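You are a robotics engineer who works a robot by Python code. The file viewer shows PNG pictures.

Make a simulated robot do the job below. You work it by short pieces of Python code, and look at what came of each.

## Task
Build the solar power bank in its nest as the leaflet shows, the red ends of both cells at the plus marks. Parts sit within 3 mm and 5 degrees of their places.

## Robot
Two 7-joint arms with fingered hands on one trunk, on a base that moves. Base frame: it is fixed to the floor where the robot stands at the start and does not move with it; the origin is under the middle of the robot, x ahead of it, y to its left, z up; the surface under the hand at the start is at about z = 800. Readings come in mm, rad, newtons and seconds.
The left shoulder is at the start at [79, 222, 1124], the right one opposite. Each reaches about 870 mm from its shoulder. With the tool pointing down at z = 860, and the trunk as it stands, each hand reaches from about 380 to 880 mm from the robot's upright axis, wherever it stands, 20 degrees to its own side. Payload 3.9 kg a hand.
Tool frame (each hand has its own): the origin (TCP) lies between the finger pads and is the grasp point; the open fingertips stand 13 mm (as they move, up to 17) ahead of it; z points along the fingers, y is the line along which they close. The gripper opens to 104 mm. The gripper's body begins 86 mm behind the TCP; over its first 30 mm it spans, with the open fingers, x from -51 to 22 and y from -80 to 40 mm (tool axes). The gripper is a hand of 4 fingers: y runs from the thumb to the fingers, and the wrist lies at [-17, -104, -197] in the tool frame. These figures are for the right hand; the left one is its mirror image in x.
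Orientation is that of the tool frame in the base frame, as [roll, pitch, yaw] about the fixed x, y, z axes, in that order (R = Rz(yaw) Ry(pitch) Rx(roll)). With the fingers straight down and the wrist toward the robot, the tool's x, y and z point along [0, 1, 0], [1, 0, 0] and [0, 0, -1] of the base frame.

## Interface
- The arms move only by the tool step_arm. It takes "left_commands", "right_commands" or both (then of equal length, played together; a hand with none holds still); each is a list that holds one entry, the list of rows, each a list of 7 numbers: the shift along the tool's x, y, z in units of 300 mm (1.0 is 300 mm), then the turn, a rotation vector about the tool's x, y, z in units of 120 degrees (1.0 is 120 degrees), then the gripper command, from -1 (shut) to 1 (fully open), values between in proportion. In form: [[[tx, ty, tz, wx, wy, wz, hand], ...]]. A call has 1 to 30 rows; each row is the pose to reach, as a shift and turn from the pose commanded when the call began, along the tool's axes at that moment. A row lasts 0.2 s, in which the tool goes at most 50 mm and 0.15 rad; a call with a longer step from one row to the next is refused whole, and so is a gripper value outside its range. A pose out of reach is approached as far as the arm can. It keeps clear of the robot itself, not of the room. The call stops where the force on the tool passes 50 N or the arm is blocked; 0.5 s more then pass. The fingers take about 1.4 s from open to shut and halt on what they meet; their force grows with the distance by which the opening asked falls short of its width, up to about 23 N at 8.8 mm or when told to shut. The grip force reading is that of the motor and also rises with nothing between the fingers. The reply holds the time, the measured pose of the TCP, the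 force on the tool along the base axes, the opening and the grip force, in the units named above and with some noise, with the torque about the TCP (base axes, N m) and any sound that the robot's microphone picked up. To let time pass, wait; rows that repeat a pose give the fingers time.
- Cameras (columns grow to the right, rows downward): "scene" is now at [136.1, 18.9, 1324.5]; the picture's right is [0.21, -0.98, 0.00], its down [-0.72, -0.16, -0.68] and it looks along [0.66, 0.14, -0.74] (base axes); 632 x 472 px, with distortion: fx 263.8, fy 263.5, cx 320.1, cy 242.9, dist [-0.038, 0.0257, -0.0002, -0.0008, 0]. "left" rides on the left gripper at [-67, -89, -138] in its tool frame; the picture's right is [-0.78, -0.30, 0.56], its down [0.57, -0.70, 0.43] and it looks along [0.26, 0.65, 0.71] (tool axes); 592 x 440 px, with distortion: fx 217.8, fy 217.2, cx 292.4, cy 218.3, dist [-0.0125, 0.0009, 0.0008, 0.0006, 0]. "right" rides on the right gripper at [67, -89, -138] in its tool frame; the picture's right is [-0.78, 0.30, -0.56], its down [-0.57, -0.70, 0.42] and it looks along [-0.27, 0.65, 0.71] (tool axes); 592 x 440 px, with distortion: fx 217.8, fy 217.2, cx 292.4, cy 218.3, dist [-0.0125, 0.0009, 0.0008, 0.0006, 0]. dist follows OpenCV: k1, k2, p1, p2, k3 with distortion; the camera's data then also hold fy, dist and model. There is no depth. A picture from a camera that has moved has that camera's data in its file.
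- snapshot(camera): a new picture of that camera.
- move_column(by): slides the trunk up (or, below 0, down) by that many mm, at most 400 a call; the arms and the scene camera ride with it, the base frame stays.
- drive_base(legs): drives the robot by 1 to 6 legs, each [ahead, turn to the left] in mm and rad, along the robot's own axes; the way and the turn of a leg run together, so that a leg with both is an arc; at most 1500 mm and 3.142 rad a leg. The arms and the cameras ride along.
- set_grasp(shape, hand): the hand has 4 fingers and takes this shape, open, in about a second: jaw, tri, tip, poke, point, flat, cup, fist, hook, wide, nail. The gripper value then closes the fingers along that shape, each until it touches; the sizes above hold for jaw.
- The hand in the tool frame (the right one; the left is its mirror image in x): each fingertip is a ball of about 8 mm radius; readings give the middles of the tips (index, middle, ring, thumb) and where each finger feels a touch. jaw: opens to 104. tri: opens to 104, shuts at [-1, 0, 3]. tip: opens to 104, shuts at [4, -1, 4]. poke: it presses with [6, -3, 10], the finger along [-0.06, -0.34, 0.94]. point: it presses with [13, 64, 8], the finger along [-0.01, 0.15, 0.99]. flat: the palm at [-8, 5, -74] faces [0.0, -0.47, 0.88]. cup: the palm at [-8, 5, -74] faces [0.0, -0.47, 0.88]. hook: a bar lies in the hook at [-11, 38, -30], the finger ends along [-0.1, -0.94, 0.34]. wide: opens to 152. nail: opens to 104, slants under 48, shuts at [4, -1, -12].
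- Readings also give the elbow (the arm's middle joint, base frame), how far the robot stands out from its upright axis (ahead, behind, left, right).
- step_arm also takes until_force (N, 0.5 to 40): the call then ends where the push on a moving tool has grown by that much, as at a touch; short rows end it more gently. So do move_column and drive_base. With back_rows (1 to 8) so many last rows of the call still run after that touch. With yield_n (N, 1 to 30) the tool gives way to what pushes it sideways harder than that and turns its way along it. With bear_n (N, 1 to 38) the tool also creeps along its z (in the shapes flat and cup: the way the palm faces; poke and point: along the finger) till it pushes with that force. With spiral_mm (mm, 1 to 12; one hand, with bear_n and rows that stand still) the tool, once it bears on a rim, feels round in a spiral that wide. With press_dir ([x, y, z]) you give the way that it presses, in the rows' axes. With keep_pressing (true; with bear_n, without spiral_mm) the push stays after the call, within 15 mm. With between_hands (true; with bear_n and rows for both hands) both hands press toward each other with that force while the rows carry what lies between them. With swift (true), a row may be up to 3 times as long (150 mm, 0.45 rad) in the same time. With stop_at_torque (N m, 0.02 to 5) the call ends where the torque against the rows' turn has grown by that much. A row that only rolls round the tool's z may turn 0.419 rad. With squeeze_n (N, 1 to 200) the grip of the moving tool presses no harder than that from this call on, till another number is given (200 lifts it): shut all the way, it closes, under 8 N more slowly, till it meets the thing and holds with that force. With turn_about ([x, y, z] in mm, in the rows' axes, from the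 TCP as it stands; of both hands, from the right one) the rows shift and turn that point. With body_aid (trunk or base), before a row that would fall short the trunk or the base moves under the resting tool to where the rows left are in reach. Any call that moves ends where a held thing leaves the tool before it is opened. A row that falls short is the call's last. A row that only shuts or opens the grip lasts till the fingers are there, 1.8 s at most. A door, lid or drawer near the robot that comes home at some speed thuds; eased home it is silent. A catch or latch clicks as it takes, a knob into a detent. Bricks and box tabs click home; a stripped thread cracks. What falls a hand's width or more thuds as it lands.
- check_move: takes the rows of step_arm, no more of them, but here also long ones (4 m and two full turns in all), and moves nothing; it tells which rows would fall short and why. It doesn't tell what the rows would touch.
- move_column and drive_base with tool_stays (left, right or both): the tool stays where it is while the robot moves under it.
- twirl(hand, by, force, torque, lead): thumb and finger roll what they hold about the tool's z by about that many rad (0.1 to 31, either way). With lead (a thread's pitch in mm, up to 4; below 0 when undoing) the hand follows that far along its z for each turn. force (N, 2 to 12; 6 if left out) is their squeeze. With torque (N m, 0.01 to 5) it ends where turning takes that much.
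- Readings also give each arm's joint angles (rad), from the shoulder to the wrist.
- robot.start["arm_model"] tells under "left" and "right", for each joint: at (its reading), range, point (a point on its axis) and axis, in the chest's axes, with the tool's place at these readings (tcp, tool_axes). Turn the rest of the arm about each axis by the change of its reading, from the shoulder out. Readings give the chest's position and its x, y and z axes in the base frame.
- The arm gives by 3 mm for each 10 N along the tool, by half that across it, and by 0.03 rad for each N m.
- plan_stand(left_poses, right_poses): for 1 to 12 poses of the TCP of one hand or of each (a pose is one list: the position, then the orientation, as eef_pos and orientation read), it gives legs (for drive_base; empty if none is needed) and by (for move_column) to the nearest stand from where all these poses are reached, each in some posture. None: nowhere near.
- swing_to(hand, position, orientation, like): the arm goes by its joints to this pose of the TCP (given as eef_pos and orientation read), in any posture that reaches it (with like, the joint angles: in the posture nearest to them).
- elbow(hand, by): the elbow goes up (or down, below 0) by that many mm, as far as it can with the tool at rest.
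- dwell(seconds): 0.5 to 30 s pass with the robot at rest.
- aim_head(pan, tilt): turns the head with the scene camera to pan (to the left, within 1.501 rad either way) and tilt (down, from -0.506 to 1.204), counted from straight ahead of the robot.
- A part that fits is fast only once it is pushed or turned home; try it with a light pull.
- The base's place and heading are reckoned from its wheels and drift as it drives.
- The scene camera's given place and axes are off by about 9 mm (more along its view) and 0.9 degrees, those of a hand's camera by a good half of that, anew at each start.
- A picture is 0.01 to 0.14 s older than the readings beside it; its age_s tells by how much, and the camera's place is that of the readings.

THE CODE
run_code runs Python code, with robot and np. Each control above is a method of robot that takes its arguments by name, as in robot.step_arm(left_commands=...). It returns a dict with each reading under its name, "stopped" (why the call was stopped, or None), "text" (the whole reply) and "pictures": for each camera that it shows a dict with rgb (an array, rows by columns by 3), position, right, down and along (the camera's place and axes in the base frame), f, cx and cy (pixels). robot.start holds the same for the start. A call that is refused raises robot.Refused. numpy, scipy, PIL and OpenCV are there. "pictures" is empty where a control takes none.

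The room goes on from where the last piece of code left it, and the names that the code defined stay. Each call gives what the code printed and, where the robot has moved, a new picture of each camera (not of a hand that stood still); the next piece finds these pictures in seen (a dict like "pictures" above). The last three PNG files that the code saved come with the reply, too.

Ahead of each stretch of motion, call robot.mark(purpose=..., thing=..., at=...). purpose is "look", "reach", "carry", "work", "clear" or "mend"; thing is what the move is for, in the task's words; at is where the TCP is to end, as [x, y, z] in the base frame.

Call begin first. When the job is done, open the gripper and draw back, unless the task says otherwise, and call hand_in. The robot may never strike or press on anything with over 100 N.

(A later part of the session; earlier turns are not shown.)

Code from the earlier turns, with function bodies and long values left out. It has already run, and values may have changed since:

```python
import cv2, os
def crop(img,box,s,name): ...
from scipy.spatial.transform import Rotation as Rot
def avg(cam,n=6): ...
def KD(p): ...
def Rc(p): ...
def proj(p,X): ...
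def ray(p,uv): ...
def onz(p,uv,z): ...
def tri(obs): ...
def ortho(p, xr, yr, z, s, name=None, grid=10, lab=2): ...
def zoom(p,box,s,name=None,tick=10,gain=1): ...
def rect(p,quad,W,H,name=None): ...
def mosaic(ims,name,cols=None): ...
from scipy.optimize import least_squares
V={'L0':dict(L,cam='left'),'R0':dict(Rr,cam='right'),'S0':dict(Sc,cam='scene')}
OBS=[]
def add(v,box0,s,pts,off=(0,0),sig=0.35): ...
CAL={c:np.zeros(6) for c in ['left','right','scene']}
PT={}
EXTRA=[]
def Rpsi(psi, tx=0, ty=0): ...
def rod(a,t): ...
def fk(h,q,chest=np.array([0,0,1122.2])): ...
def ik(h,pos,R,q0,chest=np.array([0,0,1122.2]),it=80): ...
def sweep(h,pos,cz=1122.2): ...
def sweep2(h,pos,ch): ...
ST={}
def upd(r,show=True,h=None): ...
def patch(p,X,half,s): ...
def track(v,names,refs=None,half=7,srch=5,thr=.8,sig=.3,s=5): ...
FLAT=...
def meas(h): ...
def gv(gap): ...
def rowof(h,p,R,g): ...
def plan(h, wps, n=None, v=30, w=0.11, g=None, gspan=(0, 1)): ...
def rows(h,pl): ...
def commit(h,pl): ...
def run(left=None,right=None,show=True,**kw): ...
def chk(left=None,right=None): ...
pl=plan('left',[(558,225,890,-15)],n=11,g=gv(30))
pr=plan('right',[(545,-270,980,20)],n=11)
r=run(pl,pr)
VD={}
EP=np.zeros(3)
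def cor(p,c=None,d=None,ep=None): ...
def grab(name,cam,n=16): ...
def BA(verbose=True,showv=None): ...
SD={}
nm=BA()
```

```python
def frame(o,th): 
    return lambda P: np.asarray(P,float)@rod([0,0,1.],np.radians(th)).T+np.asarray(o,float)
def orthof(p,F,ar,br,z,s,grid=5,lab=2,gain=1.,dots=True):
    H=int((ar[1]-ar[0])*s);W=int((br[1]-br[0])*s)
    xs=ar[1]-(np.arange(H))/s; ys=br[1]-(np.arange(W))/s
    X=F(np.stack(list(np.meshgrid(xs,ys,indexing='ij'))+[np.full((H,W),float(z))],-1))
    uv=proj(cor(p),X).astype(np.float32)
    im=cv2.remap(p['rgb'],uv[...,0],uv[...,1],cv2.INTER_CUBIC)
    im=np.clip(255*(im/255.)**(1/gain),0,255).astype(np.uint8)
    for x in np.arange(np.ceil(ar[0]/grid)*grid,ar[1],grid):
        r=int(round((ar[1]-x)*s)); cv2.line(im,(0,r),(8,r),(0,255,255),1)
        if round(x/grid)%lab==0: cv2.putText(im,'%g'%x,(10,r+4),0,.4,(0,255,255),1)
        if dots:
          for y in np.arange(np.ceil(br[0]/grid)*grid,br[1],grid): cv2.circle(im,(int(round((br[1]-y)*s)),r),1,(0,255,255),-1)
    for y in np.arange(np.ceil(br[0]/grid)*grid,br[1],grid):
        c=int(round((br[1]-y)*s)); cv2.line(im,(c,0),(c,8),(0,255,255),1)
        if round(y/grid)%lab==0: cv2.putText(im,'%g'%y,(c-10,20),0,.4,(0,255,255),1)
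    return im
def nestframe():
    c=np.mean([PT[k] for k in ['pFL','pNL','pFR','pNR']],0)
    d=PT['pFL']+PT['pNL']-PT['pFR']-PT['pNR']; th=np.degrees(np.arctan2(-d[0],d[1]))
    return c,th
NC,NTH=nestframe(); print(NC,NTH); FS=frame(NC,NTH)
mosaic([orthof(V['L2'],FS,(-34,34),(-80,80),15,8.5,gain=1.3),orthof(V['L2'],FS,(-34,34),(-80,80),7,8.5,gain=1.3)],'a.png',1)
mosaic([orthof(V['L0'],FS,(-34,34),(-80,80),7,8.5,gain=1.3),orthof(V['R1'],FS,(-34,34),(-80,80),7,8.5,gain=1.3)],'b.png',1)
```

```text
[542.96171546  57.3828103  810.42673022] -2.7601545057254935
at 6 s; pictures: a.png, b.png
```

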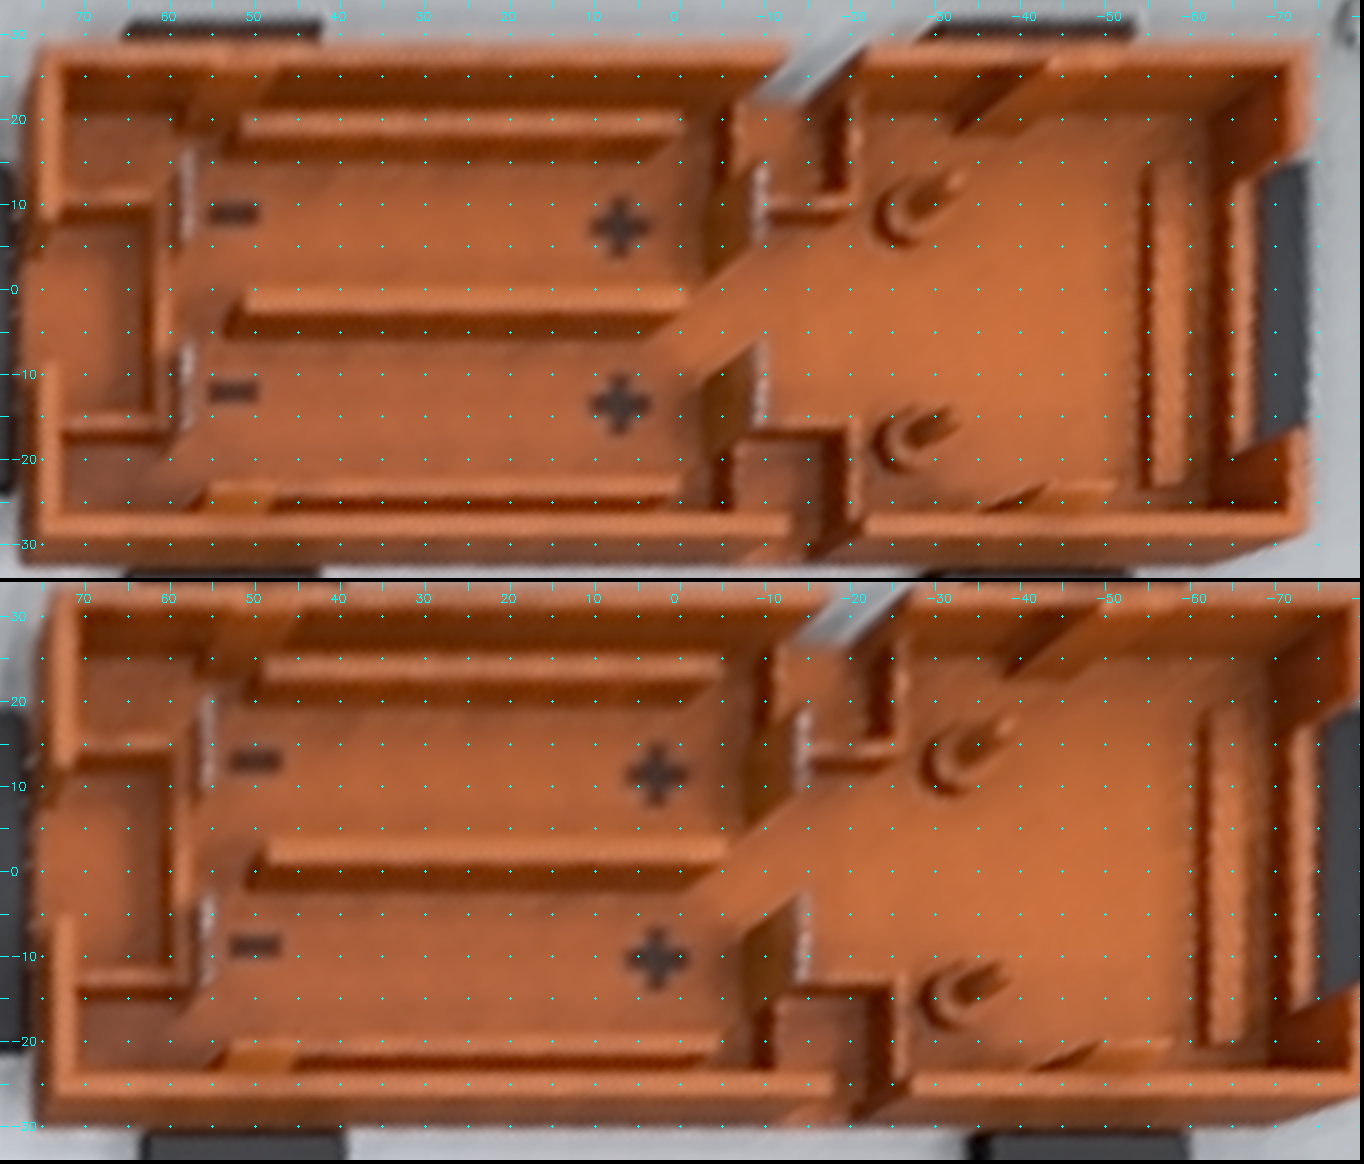

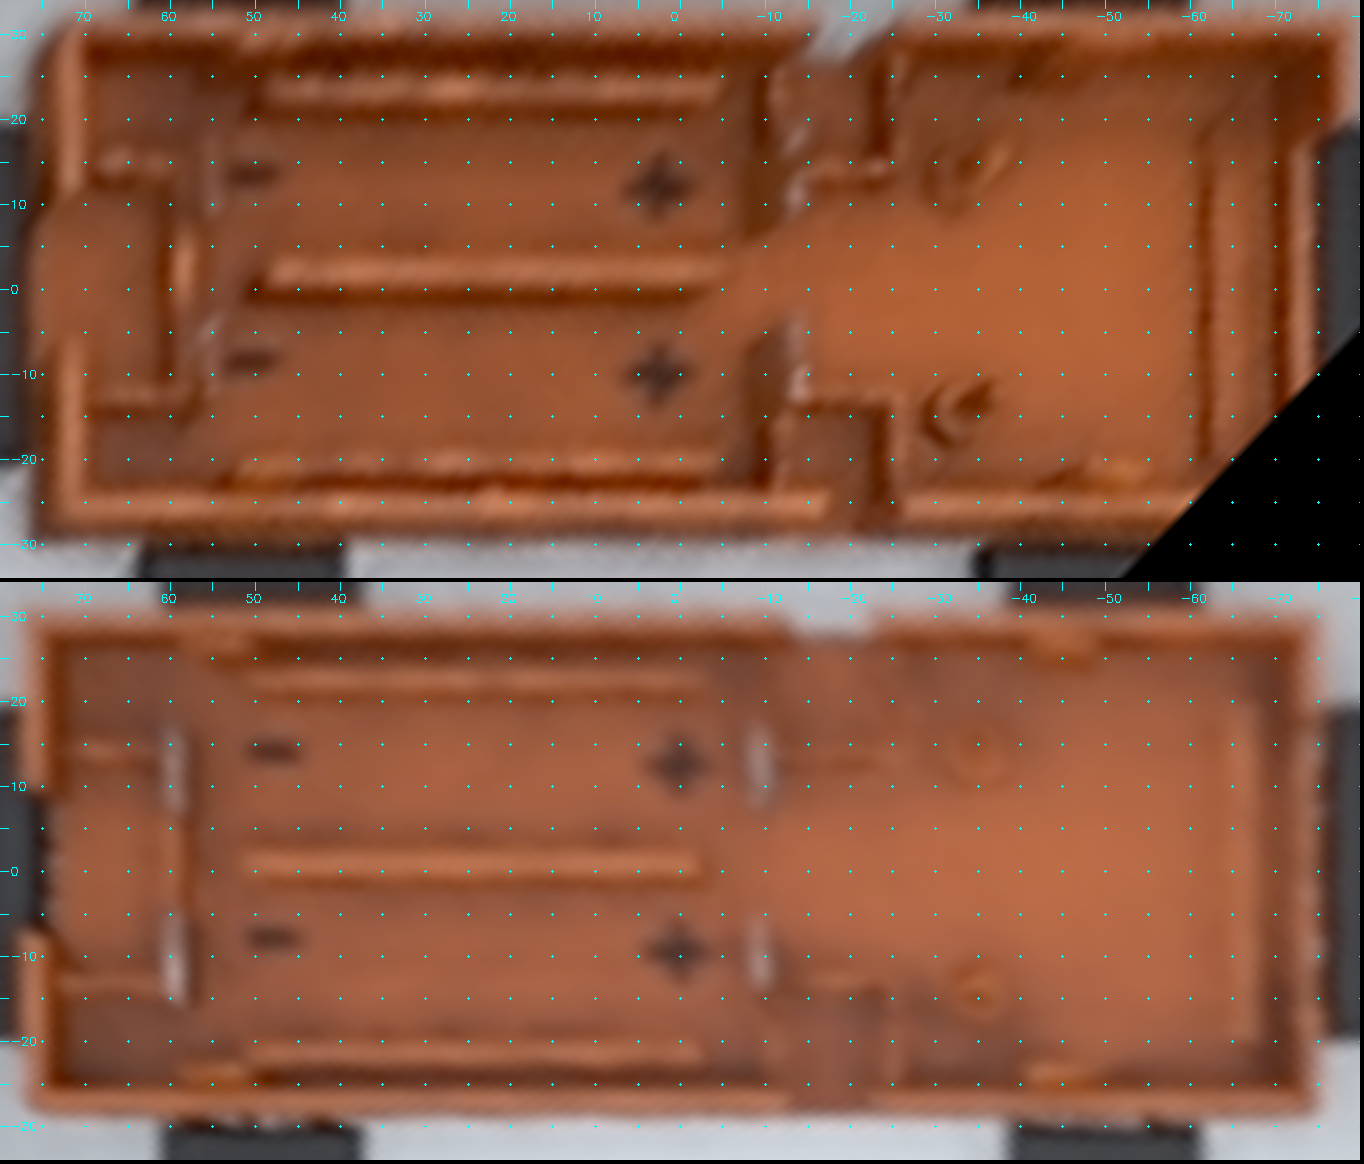

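```python
def toolpose(p,h='left'):
    st=p['st']; return np.array(st[h+'_eef_pos']),Rot.from_euler('xyz',st[h+'_orientation']).as_matrix()
def draw(im,p,box,s,polys=(),pts=(),balls=(),col=(0,255,255)):
    q=cor(p); f=lambda X: (proj(q,X)-np.array(box[:2])+.5)*s-.5
    for P_ in polys:
        U=f(np.array(P_,float)); cv2.polylines(im,[np.round(U*16).astype(np.int32)],False,col,1,cv2.LINE_AA,4)
    for X in pts:
        u=f(np.array(X,float)); cv2.drawMarker(im,tuple(np.round(u).astype(int).tolist()),col,cv2.MARKER_CROSS,8)
    for X,rad in balls:
        d=X-q['position']; D=np.linalg.norm(d); d=d/D; a=np.cross(d,[0,0,1.]); a/=np.linalg.norm(a); b=np.cross(d,a); t=np.linspace(0,2*np.pi,40)[:,None]
        U=f(X+rad*(np.cos(t)*a+np.sin(t)*b)); cv2.polylines(im,[np.round(U*16).astype(np.int32)],False,(255,255,0),1,cv2.LINE_AA,4)
    return im
def tips(p,h='left'):
    t,R=toolpose(p,h); return t+np.array(p['st'][h+'_fingertips'])@R.T
T=tips(V['L2']); print(T)
b1=(255,190,320,340); b2=(220,220,280,285)
mosaic([draw(zoom(V['L2'],b1,8,gain=1.8),V['L2'],b1,8,balls=[(x,8) for x in T]),draw(zoom(V['S2'],b2,14,gain=1.8),V['S2'],b2,14,balls=[(x,8) for x in T])],'a.png')
t,R=toolpose(V['L2']); q=cor(V['L2']); print('cam in tool',R.T@(V['L2']['position']-t),R.T@(q['position']-t))
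for k in ['L0']:
    t0=np.array(robot.start['left_eef_pos']); R0=Rot.from_euler('xyz',robot.start['left_orientation']).as_matrix(); print(R0.T@(V[k]['position']-t0), Rc(V[k])@R0)
print(Rc(V['L2'])@R)
```

```text
[[576.44929732 208.791298   903.2058909 ]
 [558.24023406 235.04476981 937.07881863]
 [558.96321458 254.31211509 946.64368691]
 [535.7622351  228.26638023 904.51514258]]
cam in tool [ -66.01937293  -89.41269023 -137.31526944] [ -67.67125687  -92.02616007 -140.77343859]
[ -66.68183097  -89.43405243 -138.35773807] [[-0.77627313 -0.29603657  0.556563  ]
 [ 0.57201392 -0.70184907  0.42450907]
 [ 0.26495302  0.64789677  0.71416362]]
[[-0.77492882 -0.29608341  0.5584084 ]
 [ 0.57332337 -0.70118496  0.42383956]
 [ 0.26605571  0.64859407  0.71311997]]
at 6 s; pictures: a.png
```

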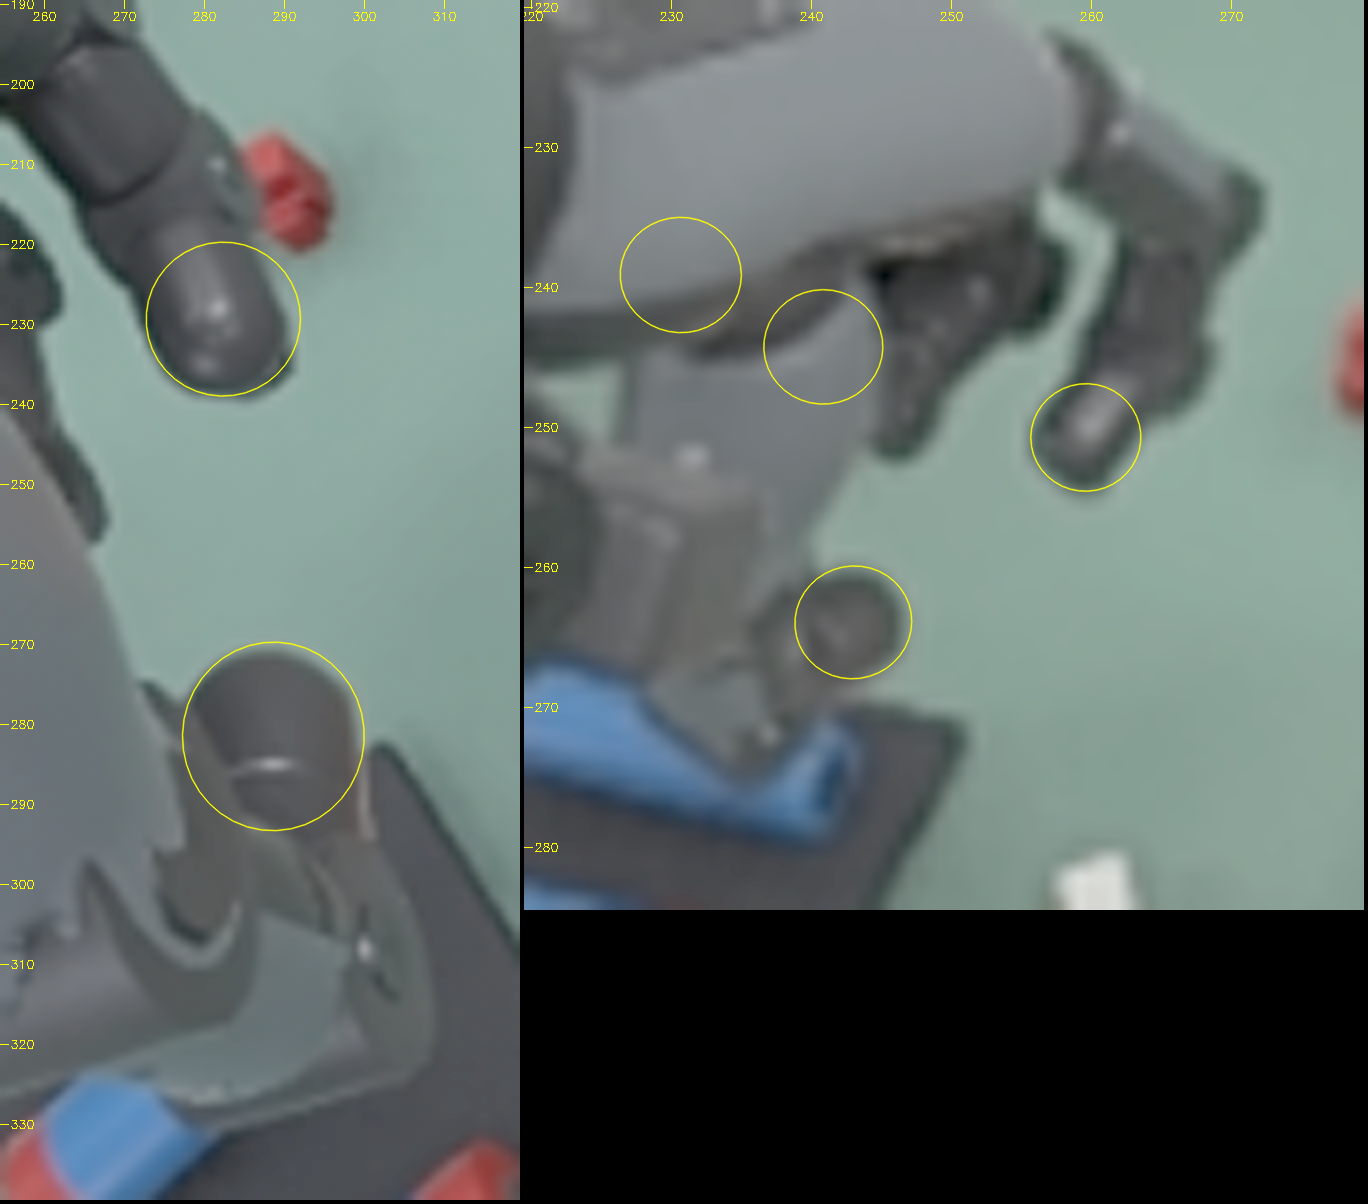

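```python
t,R=toolpose(V['L2'])
for nme,a,b in [('thumbIP',(300,308),(237,272)),('idxDIP',(281.5,210),(267,246))]:
    X,e=tri([(cor(V['L2']),a),(cor(V['S2']),b)]); print(nme,np.round(R.T@(X-t),1),e)
def boxe(a0,a1,b0,b1,z0,z1):
    c=[(a0,b0),(a1,b0),(a1,b1),(a0,b1),(a0,b0)]
    return [[(a,b,z1) for a,b in c],[(a,b,z0) for a,b in c]]+[[(a,b,z0),(a,b,z1)] for a,b in c[:4]]
def fitcorners(obs,x0,model,free=None):
    # obs: (view,(u,v),key); model(x,key)->3D
    x0=np.array(x0,float); free=list(range(len(x0))) if free is None else free
    def f(y):
        x=x0.copy(); x[free]=y
        return np.concatenate([proj(cor(V[v]),model(x,k))-np.array(uv) for v,uv,k in obs])
    s=least_squares(f,x0[free]); x=x0.copy(); x[free]=s.x; print('fit',np.round(x,2),'res',np.round(s.fun,1)); return x
ZT=800.4
bx=(322,262,372,302); zoom(V['L2'],bx,24,'a.png',tick=5)
def px(box,s,X,Y,off=(0,0)): return (box[0]+(X-off[0])/s-.5,box[1]+(Y-off[1])/s-.5)
```

```text
thumbIP [ -1.8 -43.1 -12. ] [array([-0.1,  0.7]), array([ 0.2, -0.1])]
idxDIP [-15.6  39.1 -13.1] [array([0.5, 0.1]), array([-0.1, -0.2])]
at 6 s; pictures: a.png
```

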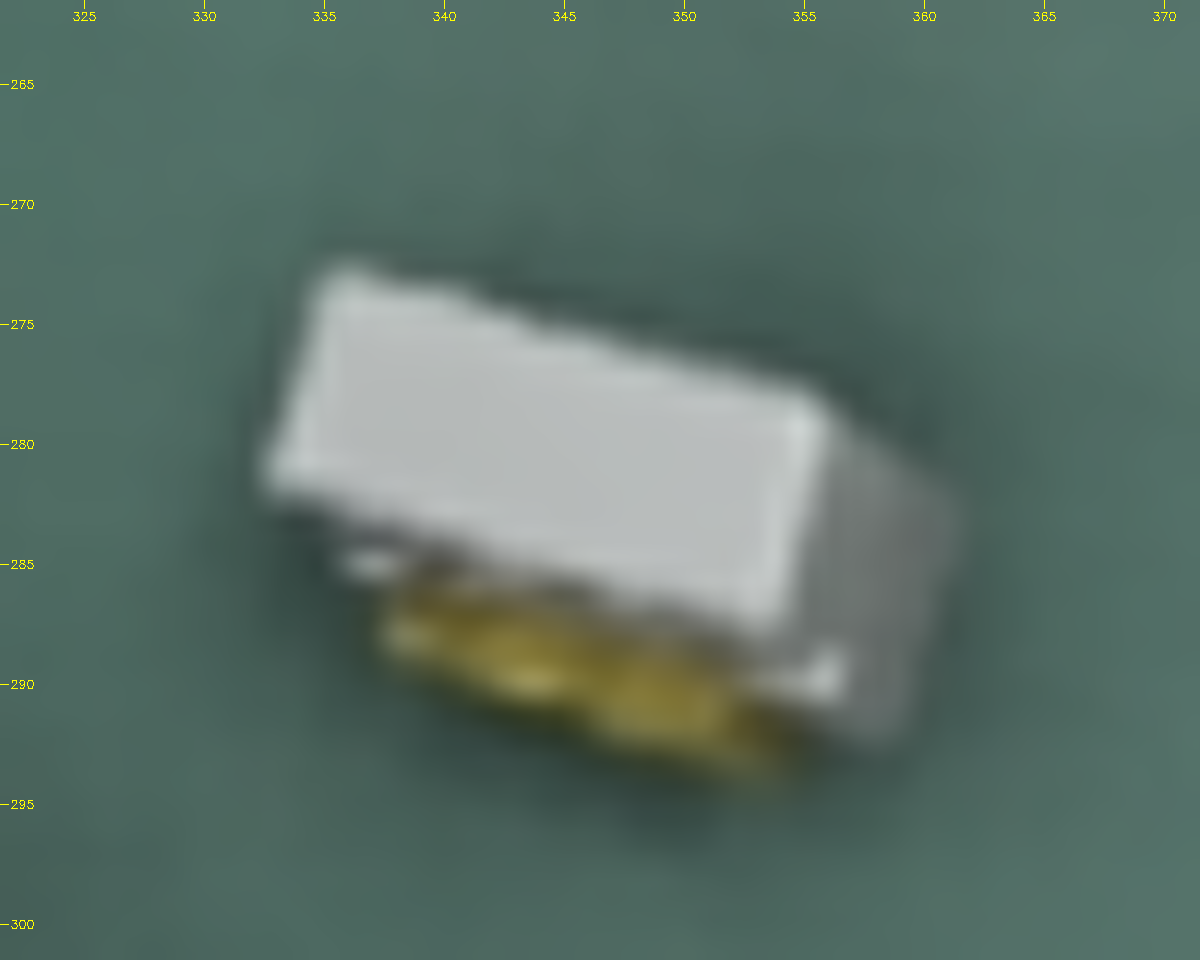

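```python
def boxmodel(x,k):
    # x: cx,cy,theta,la,lb,h,z0 ; k=(sa,sb,top)
    return frame((x[0],x[1],x[6]),x[2])((k[0]*x[3]/2,k[1]*x[4]/2,k[2]*x[5]))
ob=[('L2',px(bx,24,322,258),(1,-1,1)),('L2',px(bx,24,833,392),(-1,-1,1)),('L2',px(bx,24,777,636),(-1,1,1)),('L2',px(bx,24,258,492),(1,1,1)),('L2',px(bx,24,968,500),(-1,-1,0)),('L2',px(bx,24,902,755),(-1,1,0))]
lamp=fitcorners(ob,[547,209,31,23,10.5,17,ZT],boxmodel,range(6))
def pinch(tp,P,axis):
    # TCP pose so that the middle of index/thumb tips (tool frame tp) is at P and the pinch line has direction axis (deg)
    i,t_=np.array(tp[0]),np.array(tp[-1]); d=i-t_; psi=axis-np.degrees(np.arctan2(d[0],d[1]))
    return np.append(np.asarray(P,float)-Rpsi(psi)@((i+t_)/2),psi)
TP23=[[-8.5,18.8,-12.1],[-1.3,-20.0,-13.2]]
w=pinch(TP23,(lamp[0],lamp[1],ZT+lamp[5]+16),lamp[2]); print(w)
pl=plan('left',[tuple(w+[2,3,20,-10]),tuple(w)],g=gv(32)); print(len(pl)); chk(pl)
```

```text
fit [546.12 209.75  30.9   23.44  10.57  18.2  800.4 ] res [ 0.1  0.  -0.   0.2 -0.5  0.6 -0.1  0.1  0.2 -0.2  0.4 -0.8]
[543.33257466 213.82016981 821.94946506  41.41051648]
11
['every row is in reach']
at 6 s; pictures: scene
```

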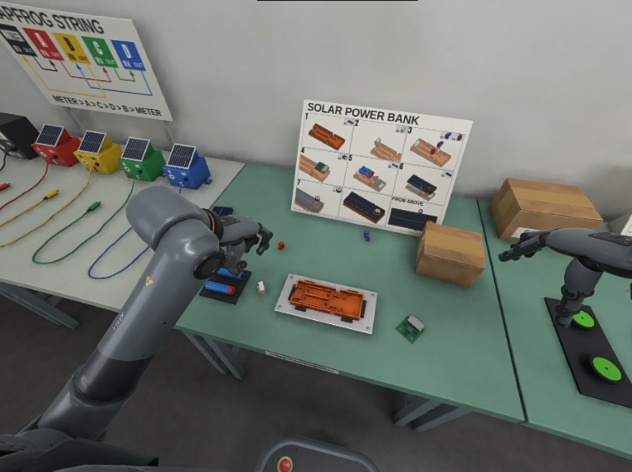

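```python
pl=plan('left',[tuple(w+[2,3,20,-10]),tuple(w)],g=gv(34))
robot.mark(purpose='reach',thing='lamp',at=[543,214,803])
r=run(pl)
p=grab('L3','left'); track('L3',FLAT)
BA(showv=['L2','L3'])
def lampedges(x): 
    F=frame((x[0],x[1],x[6]),x[2]); return [F(e) for e in boxe(-x[3]/2,x[3]/2,-x[4]/2,x[4]/2,0,x[5])]
def show(v,box,s,polys=(),pts=(),balls=None,gain=1.3,tick=10):
    p=V[v]
    if balls is None: balls=[(x,8) for x in tips(p)[[0,3]]] if p['cam']=='left' else []
    return draw(zoom(p,box,s,gain=gain,tick=tick),p,box,s,polys,pts,balls)
mosaic([show('L3',(260,205,340,300),12,lampedges(lamp))],'a.png')
print(tips(p))
```

```text
left t 9.0 pos [542.8, 214.1, 821.5] psi 41.6 z [-0.002  0.001 -1.   ] F [0.3, -0.4, 0.8] T [0.02, 0.01, 0.0] gap 33.0 gf 0.0 stop None
   | left joints allow a turn about the tool's z of: [5.061, -0.524]
   meas-cmd left [-0.5  0.3 -0.4] [0.06 0.1  0.2 ] tips [-9.4, 22.4, -12.1] [-1.5, -25.1, -12.5] q [-0.058, 0.25, -0.503, 2.29, -0.44, -1.869, 1.07]
L3 pFL 0.99 (-2.0 0.3); pNL 0.97 (-3.0 0.3); sFL 0.94 (-2.3 0.5); sNL 0.88 (-3.2 1.3); minF 0.91 (-2.3 -0.6); minN 0.90 (-2.3 -0.5); lidA 0.94 (0.2 4.7); lidB 0.89 (-1.8 0.5)
left [ 1.47 -2.08 -4.97] [ 0.23  0.43 -0.62] sd [1.22 1.05 1.56] [0.12 0.11 0.11]
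right [-0.66  2.46  1.97] [ 0.05  0.05 -0.5 ] sd [1.4  1.21 1.85] [0.13 0.16 0.12]
scene [ 2.97 -5.68  6.46] [-0.53  0.92 -0.09] sd [1.79 1.94 1.95] [0.16 0.16 0.13]
L2 rms 0.30 d [-0.3  0.1  0.4] [-0.03  0.01 -0.05] {'mFR': [-1.2, 0.4]}
L3 rms 0.20 d [ 0.3  0.  -0.5] [ 0.   -0.02 -0.02] {}
[[565.81183127 221.93271682 833.56789827]
 [533.75627588 220.25756814 866.82290159]
 [518.40367807 232.28066965 874.66335888]
 [525.0509278  196.29735733 834.01184838]]
at 9 s; pictures: scene, left, a.png
```

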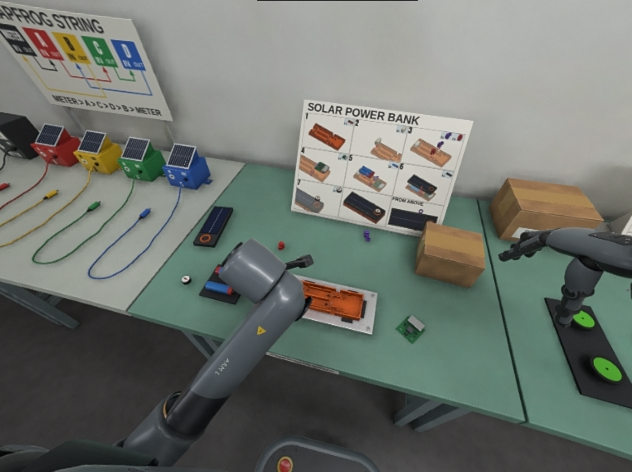

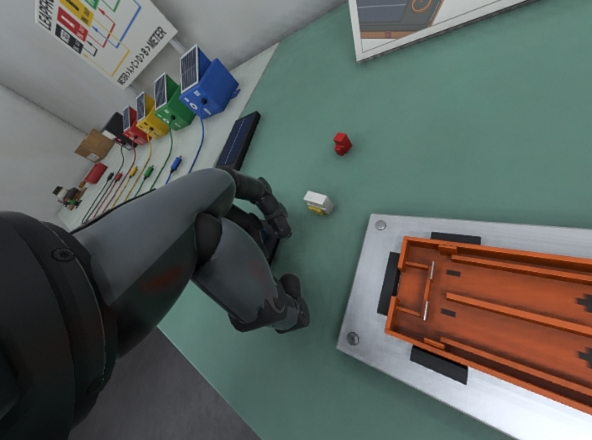

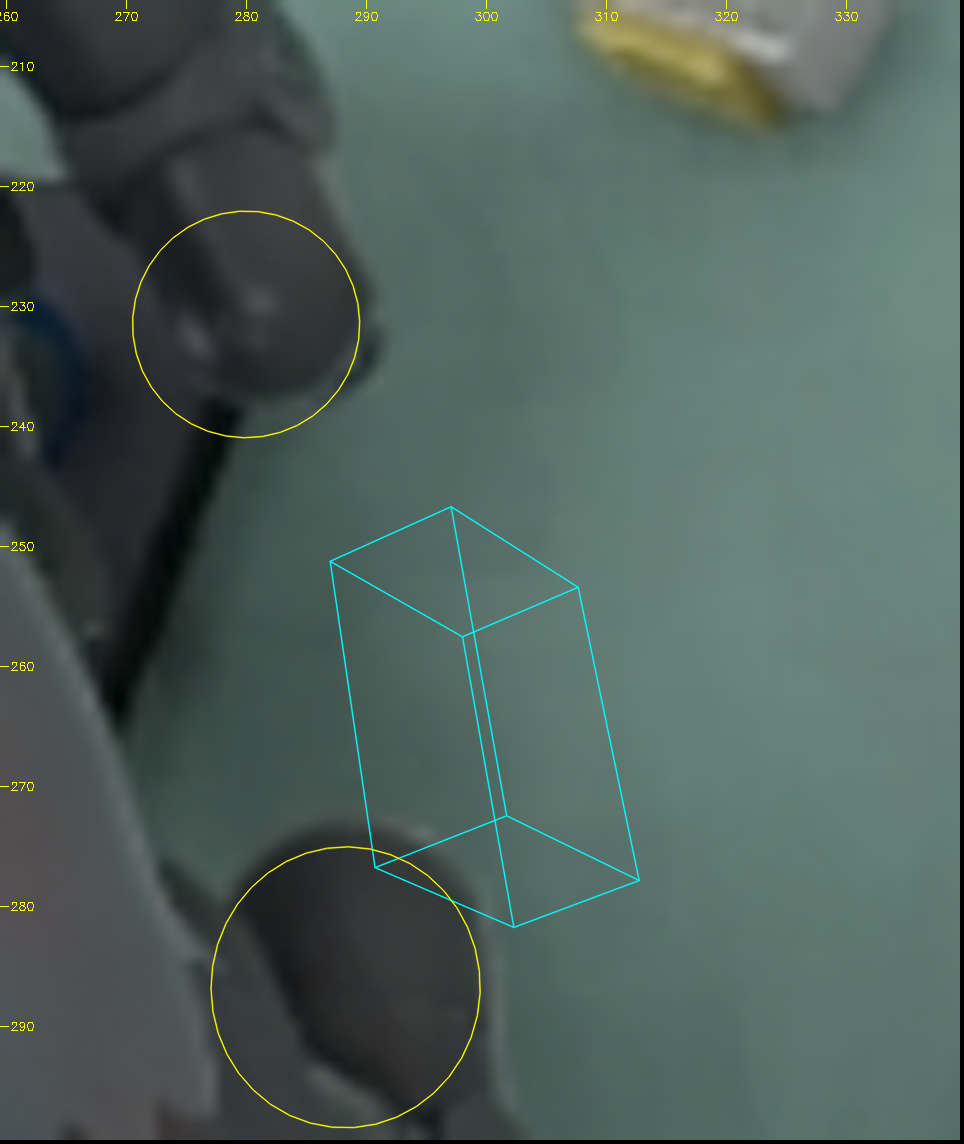

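```python
print(r['text'])
for q_,g_ in pl: print(np.round(q_,1),round((g_+1)*52,1))
bx=(295,180,345,225); bx2=(322,122,362,162)
mosaic([zoom(V['L3'],bx,16,tick=5),zoom(V['L3'],bx2,14,tick=5,gain=1.4)],'a.png')
zoom(V['L3'],(325,205,592,440),5,'b.png',tick=20)
print(onz(cor(V['L3']),(317,198),818.5))
```

```text
time_s: 9.0
left_eef_pos: [542.8, 214.1, 821.5]
left_orientation: [-3.141, -0.002, 2.297]
left_force: [0.3, -0.4, 0.8]
left_torque: [0.02, 0.01, 0.0]
left_finger_gap: 33.0
left_gripper_force: 0.0
left_shape: nail
left_fingertips: [[-9.4, 22.4, -12.1], [10.7, -2.7, -45.3], [29.9, -6.2, -53.1], [-1.5, -25.1, -12.5]]
left_joint angles: [-0.058, 0.25, -0.503, 2.29, -0.44, -1.869, 1.07]
left_elbow: [188.7, 280.7, 836.4]
right_eef_pos: [545.5, -270.2, 980.2]
right_orientation: [3.139, 0.0, 1.918]
right_force: [0.6, -0.2, -0.5]
right_torque: [0.01, -0.01, -0.03]
right_finger_gap: 103.7
right_gripper_force: 0.1
right_shape: jaw
right_fingertips: [[12.7, 59.1, 2.6], [-11.4, 59.8, 4.1], [-35.0, 60.4, 0.2], [0.1, -60.0, 1.0]]
right_joint angles: [1.939, 2.122, -1.955, 2.258, -1.464, 0.834, -3.011]
right_elbow: [159.7, -498.2, 1206.0]
left joints allow a turn about the tool's z of: [5.061, -0.524]
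trunk travel left (down, up): [-575.0, 365.0]
robot x, y, heading: [105.7, -1.4, 0.004]
stands out: [517.0, 235.0, 348.0, 568.0]
chest position: [108.0, 0.3, 1121.6]
chest axes: [[1.0, -0.0002, -0.0001], [0.0002, 1.0, 0.0001], [0.0001, -0.0001, 1.0]]
head pan, tilt: [0.215, 0.829]
[557.6 224.9 889.6 -13.7   0.    0. ] 30.4
[556.3 224.5 888.1  -9.8   0.    0. ] 30.7
[554.3 223.7 883.9  -3.2   0.    0. ] 31.1
[552.4 222.7 878.2   3.4   0.    0. ] 31.5
[550.6 221.5 871.1   9.9   0.    0. ] 31.8
[548.9 220.2 862.9  16.5   0.    0. ] 32.2
[547.3 218.8 854.   23.    0.    0. ] 32.5
[545.7 217.2 844.6  29.6   0.    0. ] 32.9
[544.3 215.5 833.3  36.2   0.    0. ] 33.3
[543.6 214.2 824.8  40.1   0.    0. ] 33.6
[543.3 213.8 821.9  41.4   0.    0. ] 34.0
[606.81163125 206.19105589 818.5       ]
at 9 s; pictures: a.png, b.png
```

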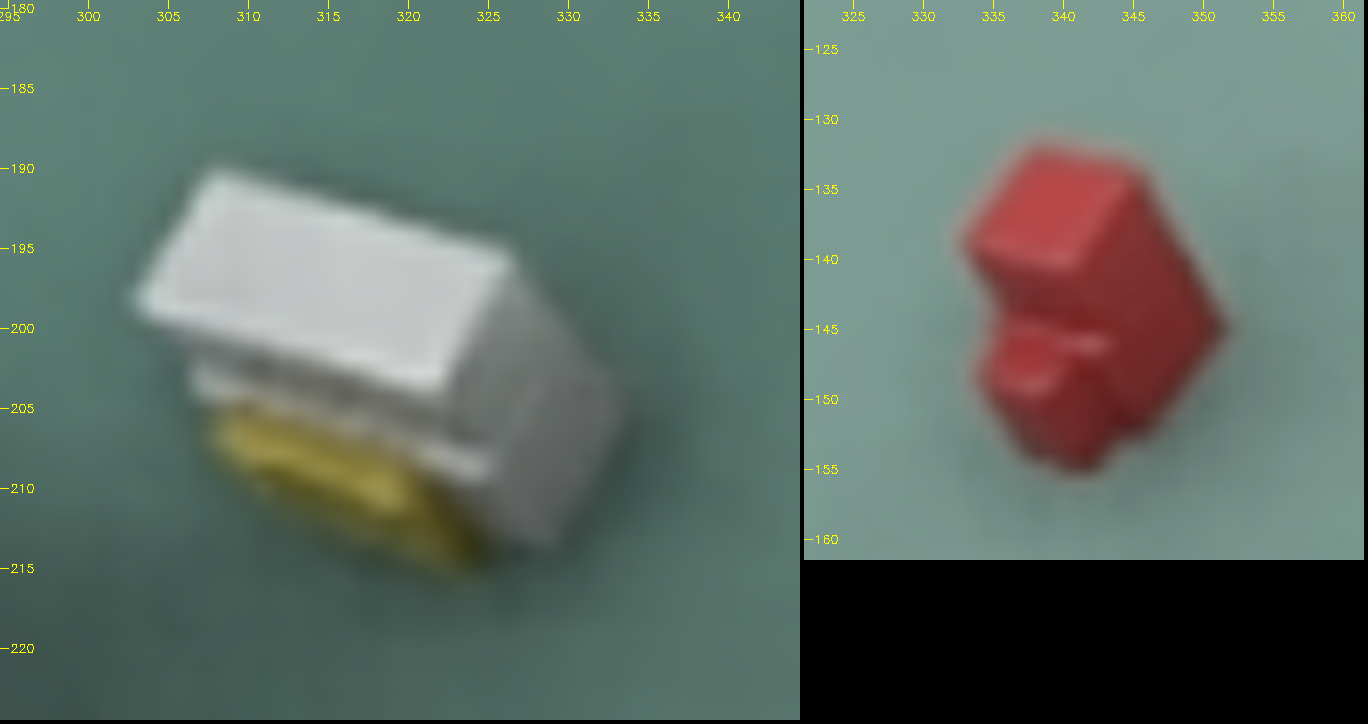

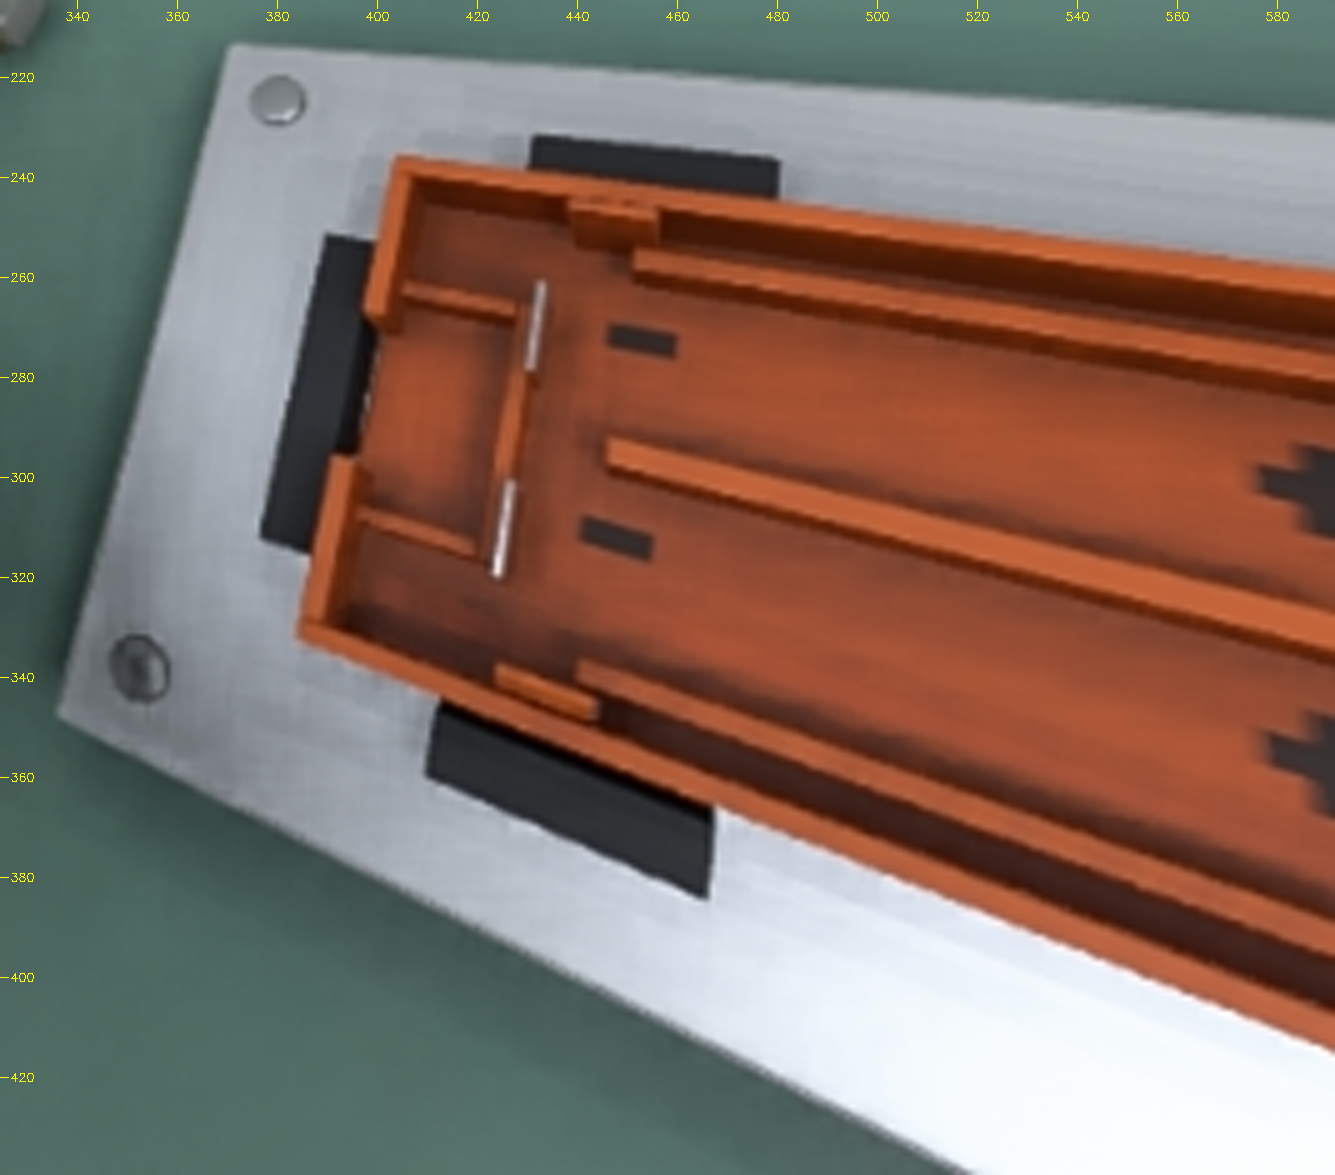

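```python
add('L3',(325,205),5,dict(pFL=(229,43),pNL=(56,714),shFL=(394,155),shNL=(297,636),minF=(642,341),minN=(617,539),sFL=(278,100),sNL=(140,668),
    cF1=(541,281),cF2=(530,370),cN1=(511,480),cN2=(497,577),rib=(607,449),winF=(364,315),winN=(333,456)))
add('L2',(370,175),14,dict(cF1=(390,368),cF2=(512,447),cN1=(656,541),cN2=(788,628),rib=(672,432),shNL=(742,926),shFL=(86,445),winF=(292,597),winN=(486,740)))
OBS[:]=[o for o in OBS if not(o[0]=='L3' and o[1] in('lidA','lidB')) and not(o[0]=='L2' and o[1]=='mFR')]
nm=BA(showv=['L2','L3'])
NC,NTH=nestframe(); print(NC,NTH); FS=frame(NC,NTH)
def loc(X): return (np.asarray(X)-NC)@rod([0,0,1.],np.radians(NTH))
for n in ['shFL','shNL','shFR','shNR','cF1','cF2','cN1','cN2','rib','winF','winN','minF','minN','plusF','plusN','mFL']: print(n,np.round(loc(PT[n]),1),np.round(SD[n],1))
ZT=NC[2]-10
ob=[('L3',px(bx,16,211,168),(1,-1,1)),('L3',px(bx,16,517,254),(-1,-1,1)),('L3',px(bx,16,436,400),(-1,1,1)),('L3',px(bx,16,130,304),(1,1,1)),('L3',px(bx,16,637,412),(-1,-1,0))]
lamp=fitcorners(ob,[607,206,65,23.4,10.5,18,ZT],boxmodel,range(6))
ob=[('L3',px(bx2,14,1030,143,(804,0)),(1,1,1)),('L3',px(bx2,14,1147,165,(804,0)),(1,-1,1)),('L3',px(bx2,14,1072,270,(804,0)),(-1,-1,1)),('L3',px(bx2,14,957,244,(804,0)),(-1,1,1)),('L3',px(bx2,14,1231,326,(804,0)),(1,-1,0))]
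btn=fitcorners(ob,[680,205,-20,10.5,10.5,18,ZT],boxmodel,range(6))
mosaic([show('L3',bx,14,lampedges(lamp),tick=5),show('L3',bx2,14,lampedges(btn),tick=5)],'a.png')
```

```text
left [ 1.26 -2.26 -4.9 ] [ 0.15  0.42 -0.57] sd [1.22 1.06 1.57] [0.13 0.11 0.11]
right [-0.57  2.54  2.31] [ 0.05 -0.02 -0.47] sd [1.4  1.22 1.86] [0.13 0.16 0.12]
scene [ 3.5  -5.18  6.6 ] [-0.51  0.84 -0.08] sd [1.81 1.96 1.96] [0.17 0.16 0.13]
L2 rms 0.22 d [-0.4  0.1  0.1] [-0.03  0.02 -0.03] {'mNL': [0.8, 0.2]}
L3 rms 0.14 d [ 0.3  0.  -0.2] [-0.   -0.   -0.04] {}
[542.05824003  55.89051841 811.22114191] -2.749326005116534
shFL [28.6 75.  15.1] [0.8 0.8 2.1]
shNL [-28.3  74.6  14.8] [0.8 0.8 2. ]
shFR [ 29.1 -74.4  13.9] [1.  1.1 2.2]
shNR [-28.5 -73.7  15. ] [0.9 1.1 2.2]
cF1 [16.2 57.8 14.8] [0.8 0.8 2.2]
cF2 [ 6.3 57.5 13.7] [0.8 0.8 2.2]
cN1 [-5.8 57.6 14.1] [0.8 0.8 2.1]
cN2 [-15.7  57.5  13.5] [0.8 0.8 2.1]
rib [ 0.3 50.  11.3] [0.8 0.8 2.2]
winF [ 8.4 74.8 14.4] [0.8 0.8 2.1]
winN [-8.6 74.9 14.7] [0.8 0.8 2.1]
minF [14.6 48.6  3.5] [0.8 0.8 2. ]
minN [-7.5 48.6  3.6] [0.8 0.8 2. ]
plusF [13.2  0.8  3.4] [0.8 0.8 2.1]
plusN [-9.   0.8  3.3] [0.8 0.8 2.1]
mFL [ 35.1 285.3  -8.1] [1.  0.9 2. ]
fit [607.78 209.82  73.84  23.71   9.39  17.43 801.22] res [-0.1  0.2 -0.1  0.2 -0.2  0.   0.1 -0.1  0.4 -0.3]
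fit [678.67 202.88 -24.21   9.28  11.28  16.92 801.22] res [ 0.   0.1  0.   0.  -0.1 -0.1 -0.1  0.   0.1 -0. ]
at 9 s; pictures: a.png
```

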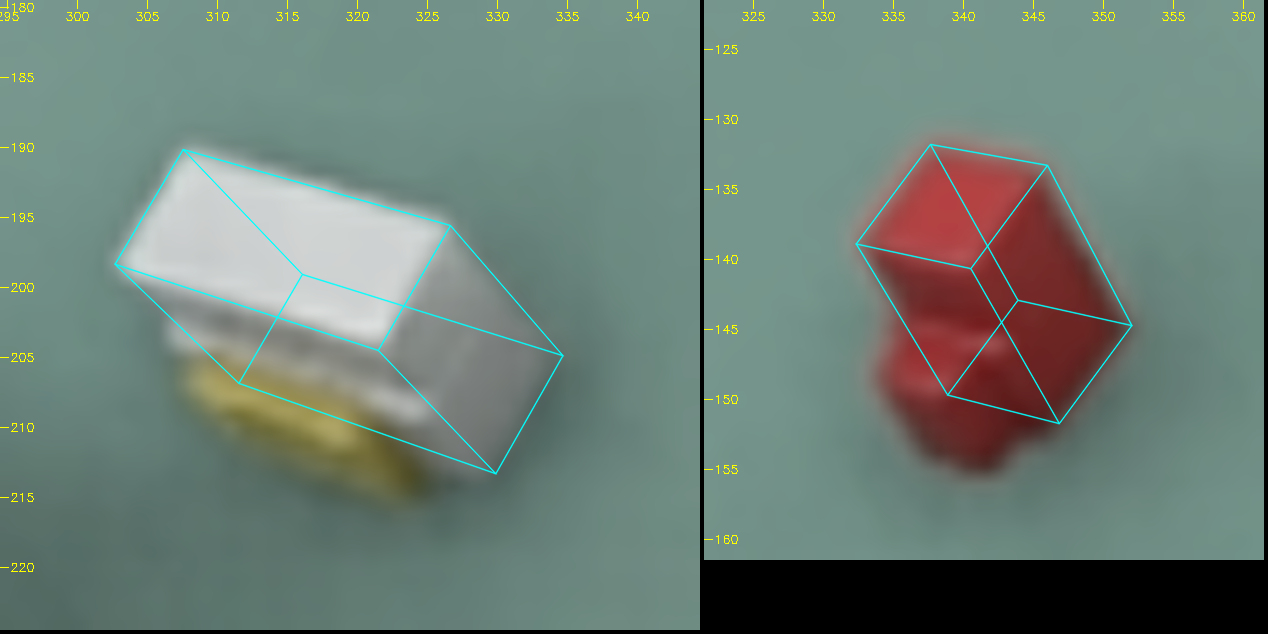

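```python
def chk(left=None,right=None):
    pls={h:p for h,p in(('left',left),('right',right)) if p}
    r=robot.check_move(**{h+'_commands':[rows(h,p[::-1][::(len(p)+29)//30][::-1])] for h,p in pls.items()}); ls=[l for l in r['text'].split('\n') if 'fingertips' not in l]; print(ls); return ls==['every row is in reach']
TP23=[[-8.6,18.8,-12.1],[-1.7,-20.3,-12.8]]
w=pinch(TP23,(lamp[0],lamp[1],ZT+17.4+17),lamp[2]); print(w)
w2=w-[0,0,19.5,0]
pl=plan('left',[(575,212,836,62),tuple(w)]); print(len(pl))
if chk(pl+[(np.append(w2,[0,0]),pl[-1][1])]):
    robot.mark(purpose='reach',thing='lamp',at=list(w2[:3]))
    r=run(pl)
    p=grab('L4','left'); track('L4',FLAT[:12]+['shFL','shNL'])
    mosaic([show('L4',(260,205,340,300),12,lampedges(lamp))],'a.png')
```

```text
[602.74185991 211.11296961 823.17114191  83.85191209]
9
['every row is in reach']
left t 11.9 pos [601.5, 211.5, 823.0] psi 83.8 z [-0.     0.006 -1.   ] F [-0.2, -0.8, 0.1] T [0.0, 0.03, 0.01] gap 33.0 gf 0.1 stop None
   | left joints allow a turn about the tool's z of: [2.094, -0.175]
   meas-cmd left [-1.2  0.4 -0.2] [ 0.32  0.02 -0.07] tips [-9.4, 22.4, -12.1] [-1.5, -25.1, -12.5] q [1.037, 1.011, -1.307, 2.112, 1.016, -2.004, 2.752]
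L4 pFL 0.95 (0.9 2.1); pNL 0.98 (1.7 2.7); sFL 0.92 (1.6 3.2); sNL 0.94 (1.1 2.2)
at 12 s; pictures: scene, left, a.png
```

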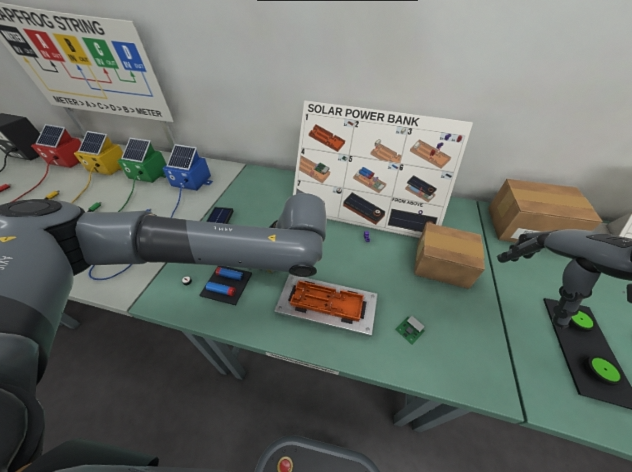

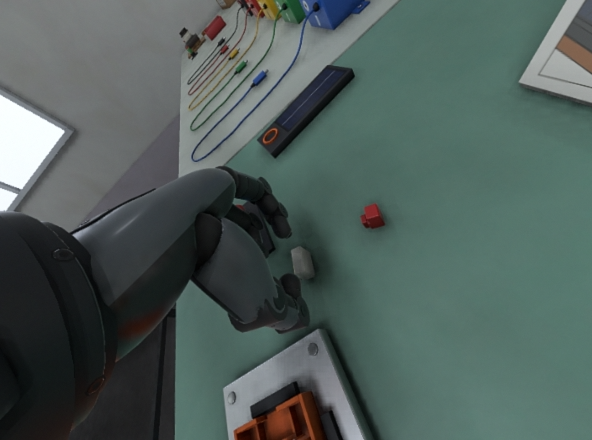

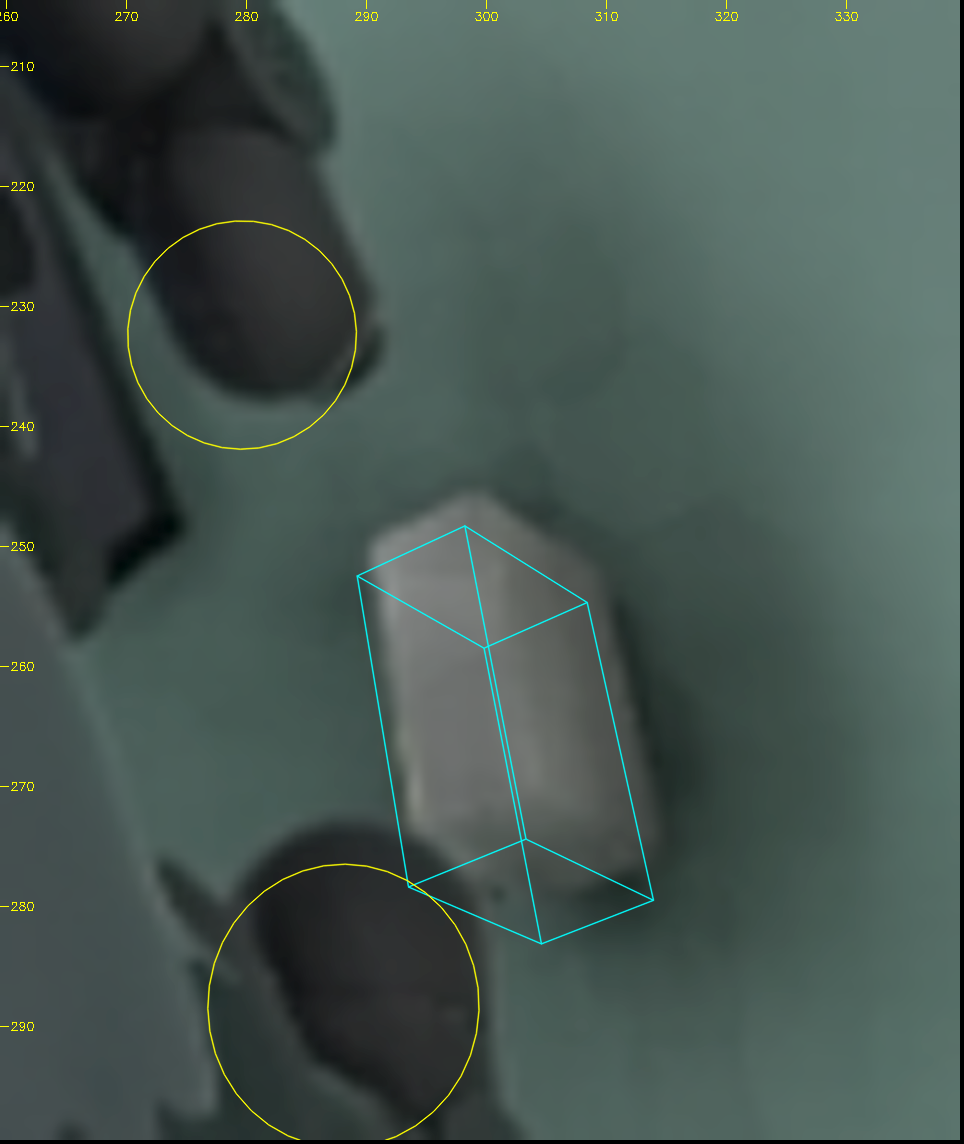

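```python
V['L0']['st']={k:robot.start[k] for k in robot.start if k.startswith(('left_','right_'))}; V['R0']['st']=V['L0']['st']
ms=[];Rs=[]
for k,p in V.items():
    if p['cam']!='scene' and 'st' in p:
        t,R=toolpose(p,p['cam']); m=R.T@(p['position']-t); Rm=Rc(p)@R
        if p['cam']=='right': m=m*[-1,1,1]; Rm=np.diag([-1,1,1])@Rm@np.diag([-1,1,1])
        ms.append(m); Rs.append(Rm); print(k,np.round(m,1),np.round(np.degrees(Rot.from_matrix(Rm@Rs[0].T).as_rotvec()),2))
print(seen['left']['position'],V['L4']['position'])
MP=np.mean(ms,0); MR=Rot.from_matrix(Rs).mean().as_matrix(); print(MP,MR)
zoom(V['L4'],(215,315,385,440),7,'a.png',tick=20,gain=1.4)
mosaic([zoom(V['L4'],(262,205,322,305),9,gain=1.9),zoom(V['L4'],(352,196,392,236),14,tick=5,gain=1.4)],'b.png')
```

```text
L0 [ -66.7  -89.4 -138.4] [0. 0. 0.]
R0 [ -68.   -87.8 -137.8] [-0.2   0.04  0.11]
L2 [ -66.   -89.4 -137.3] [-0.02  0.09 -0.09]
R2 [ -67.   -89.2 -138.2] [-0.06  0.06 -0.05]
L3 [ -67.3  -90.4 -140.2] [-0.01 -0.03 -0.01]
L4 [ -68.3  -88.8 -138.9] [ 0.06  0.03 -0.17]
[659.8 115.  961.3] [659.8 115.  961.3]
[ -67.20184085  -89.18906099 -138.46438956] [[-0.77577344 -0.29611332  0.55721851]
 [ 0.57266475 -0.70124742  0.42462589]
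 [ 0.26501066  0.64851289  0.71358278]]
at 12 s; pictures: a.png, b.png
```

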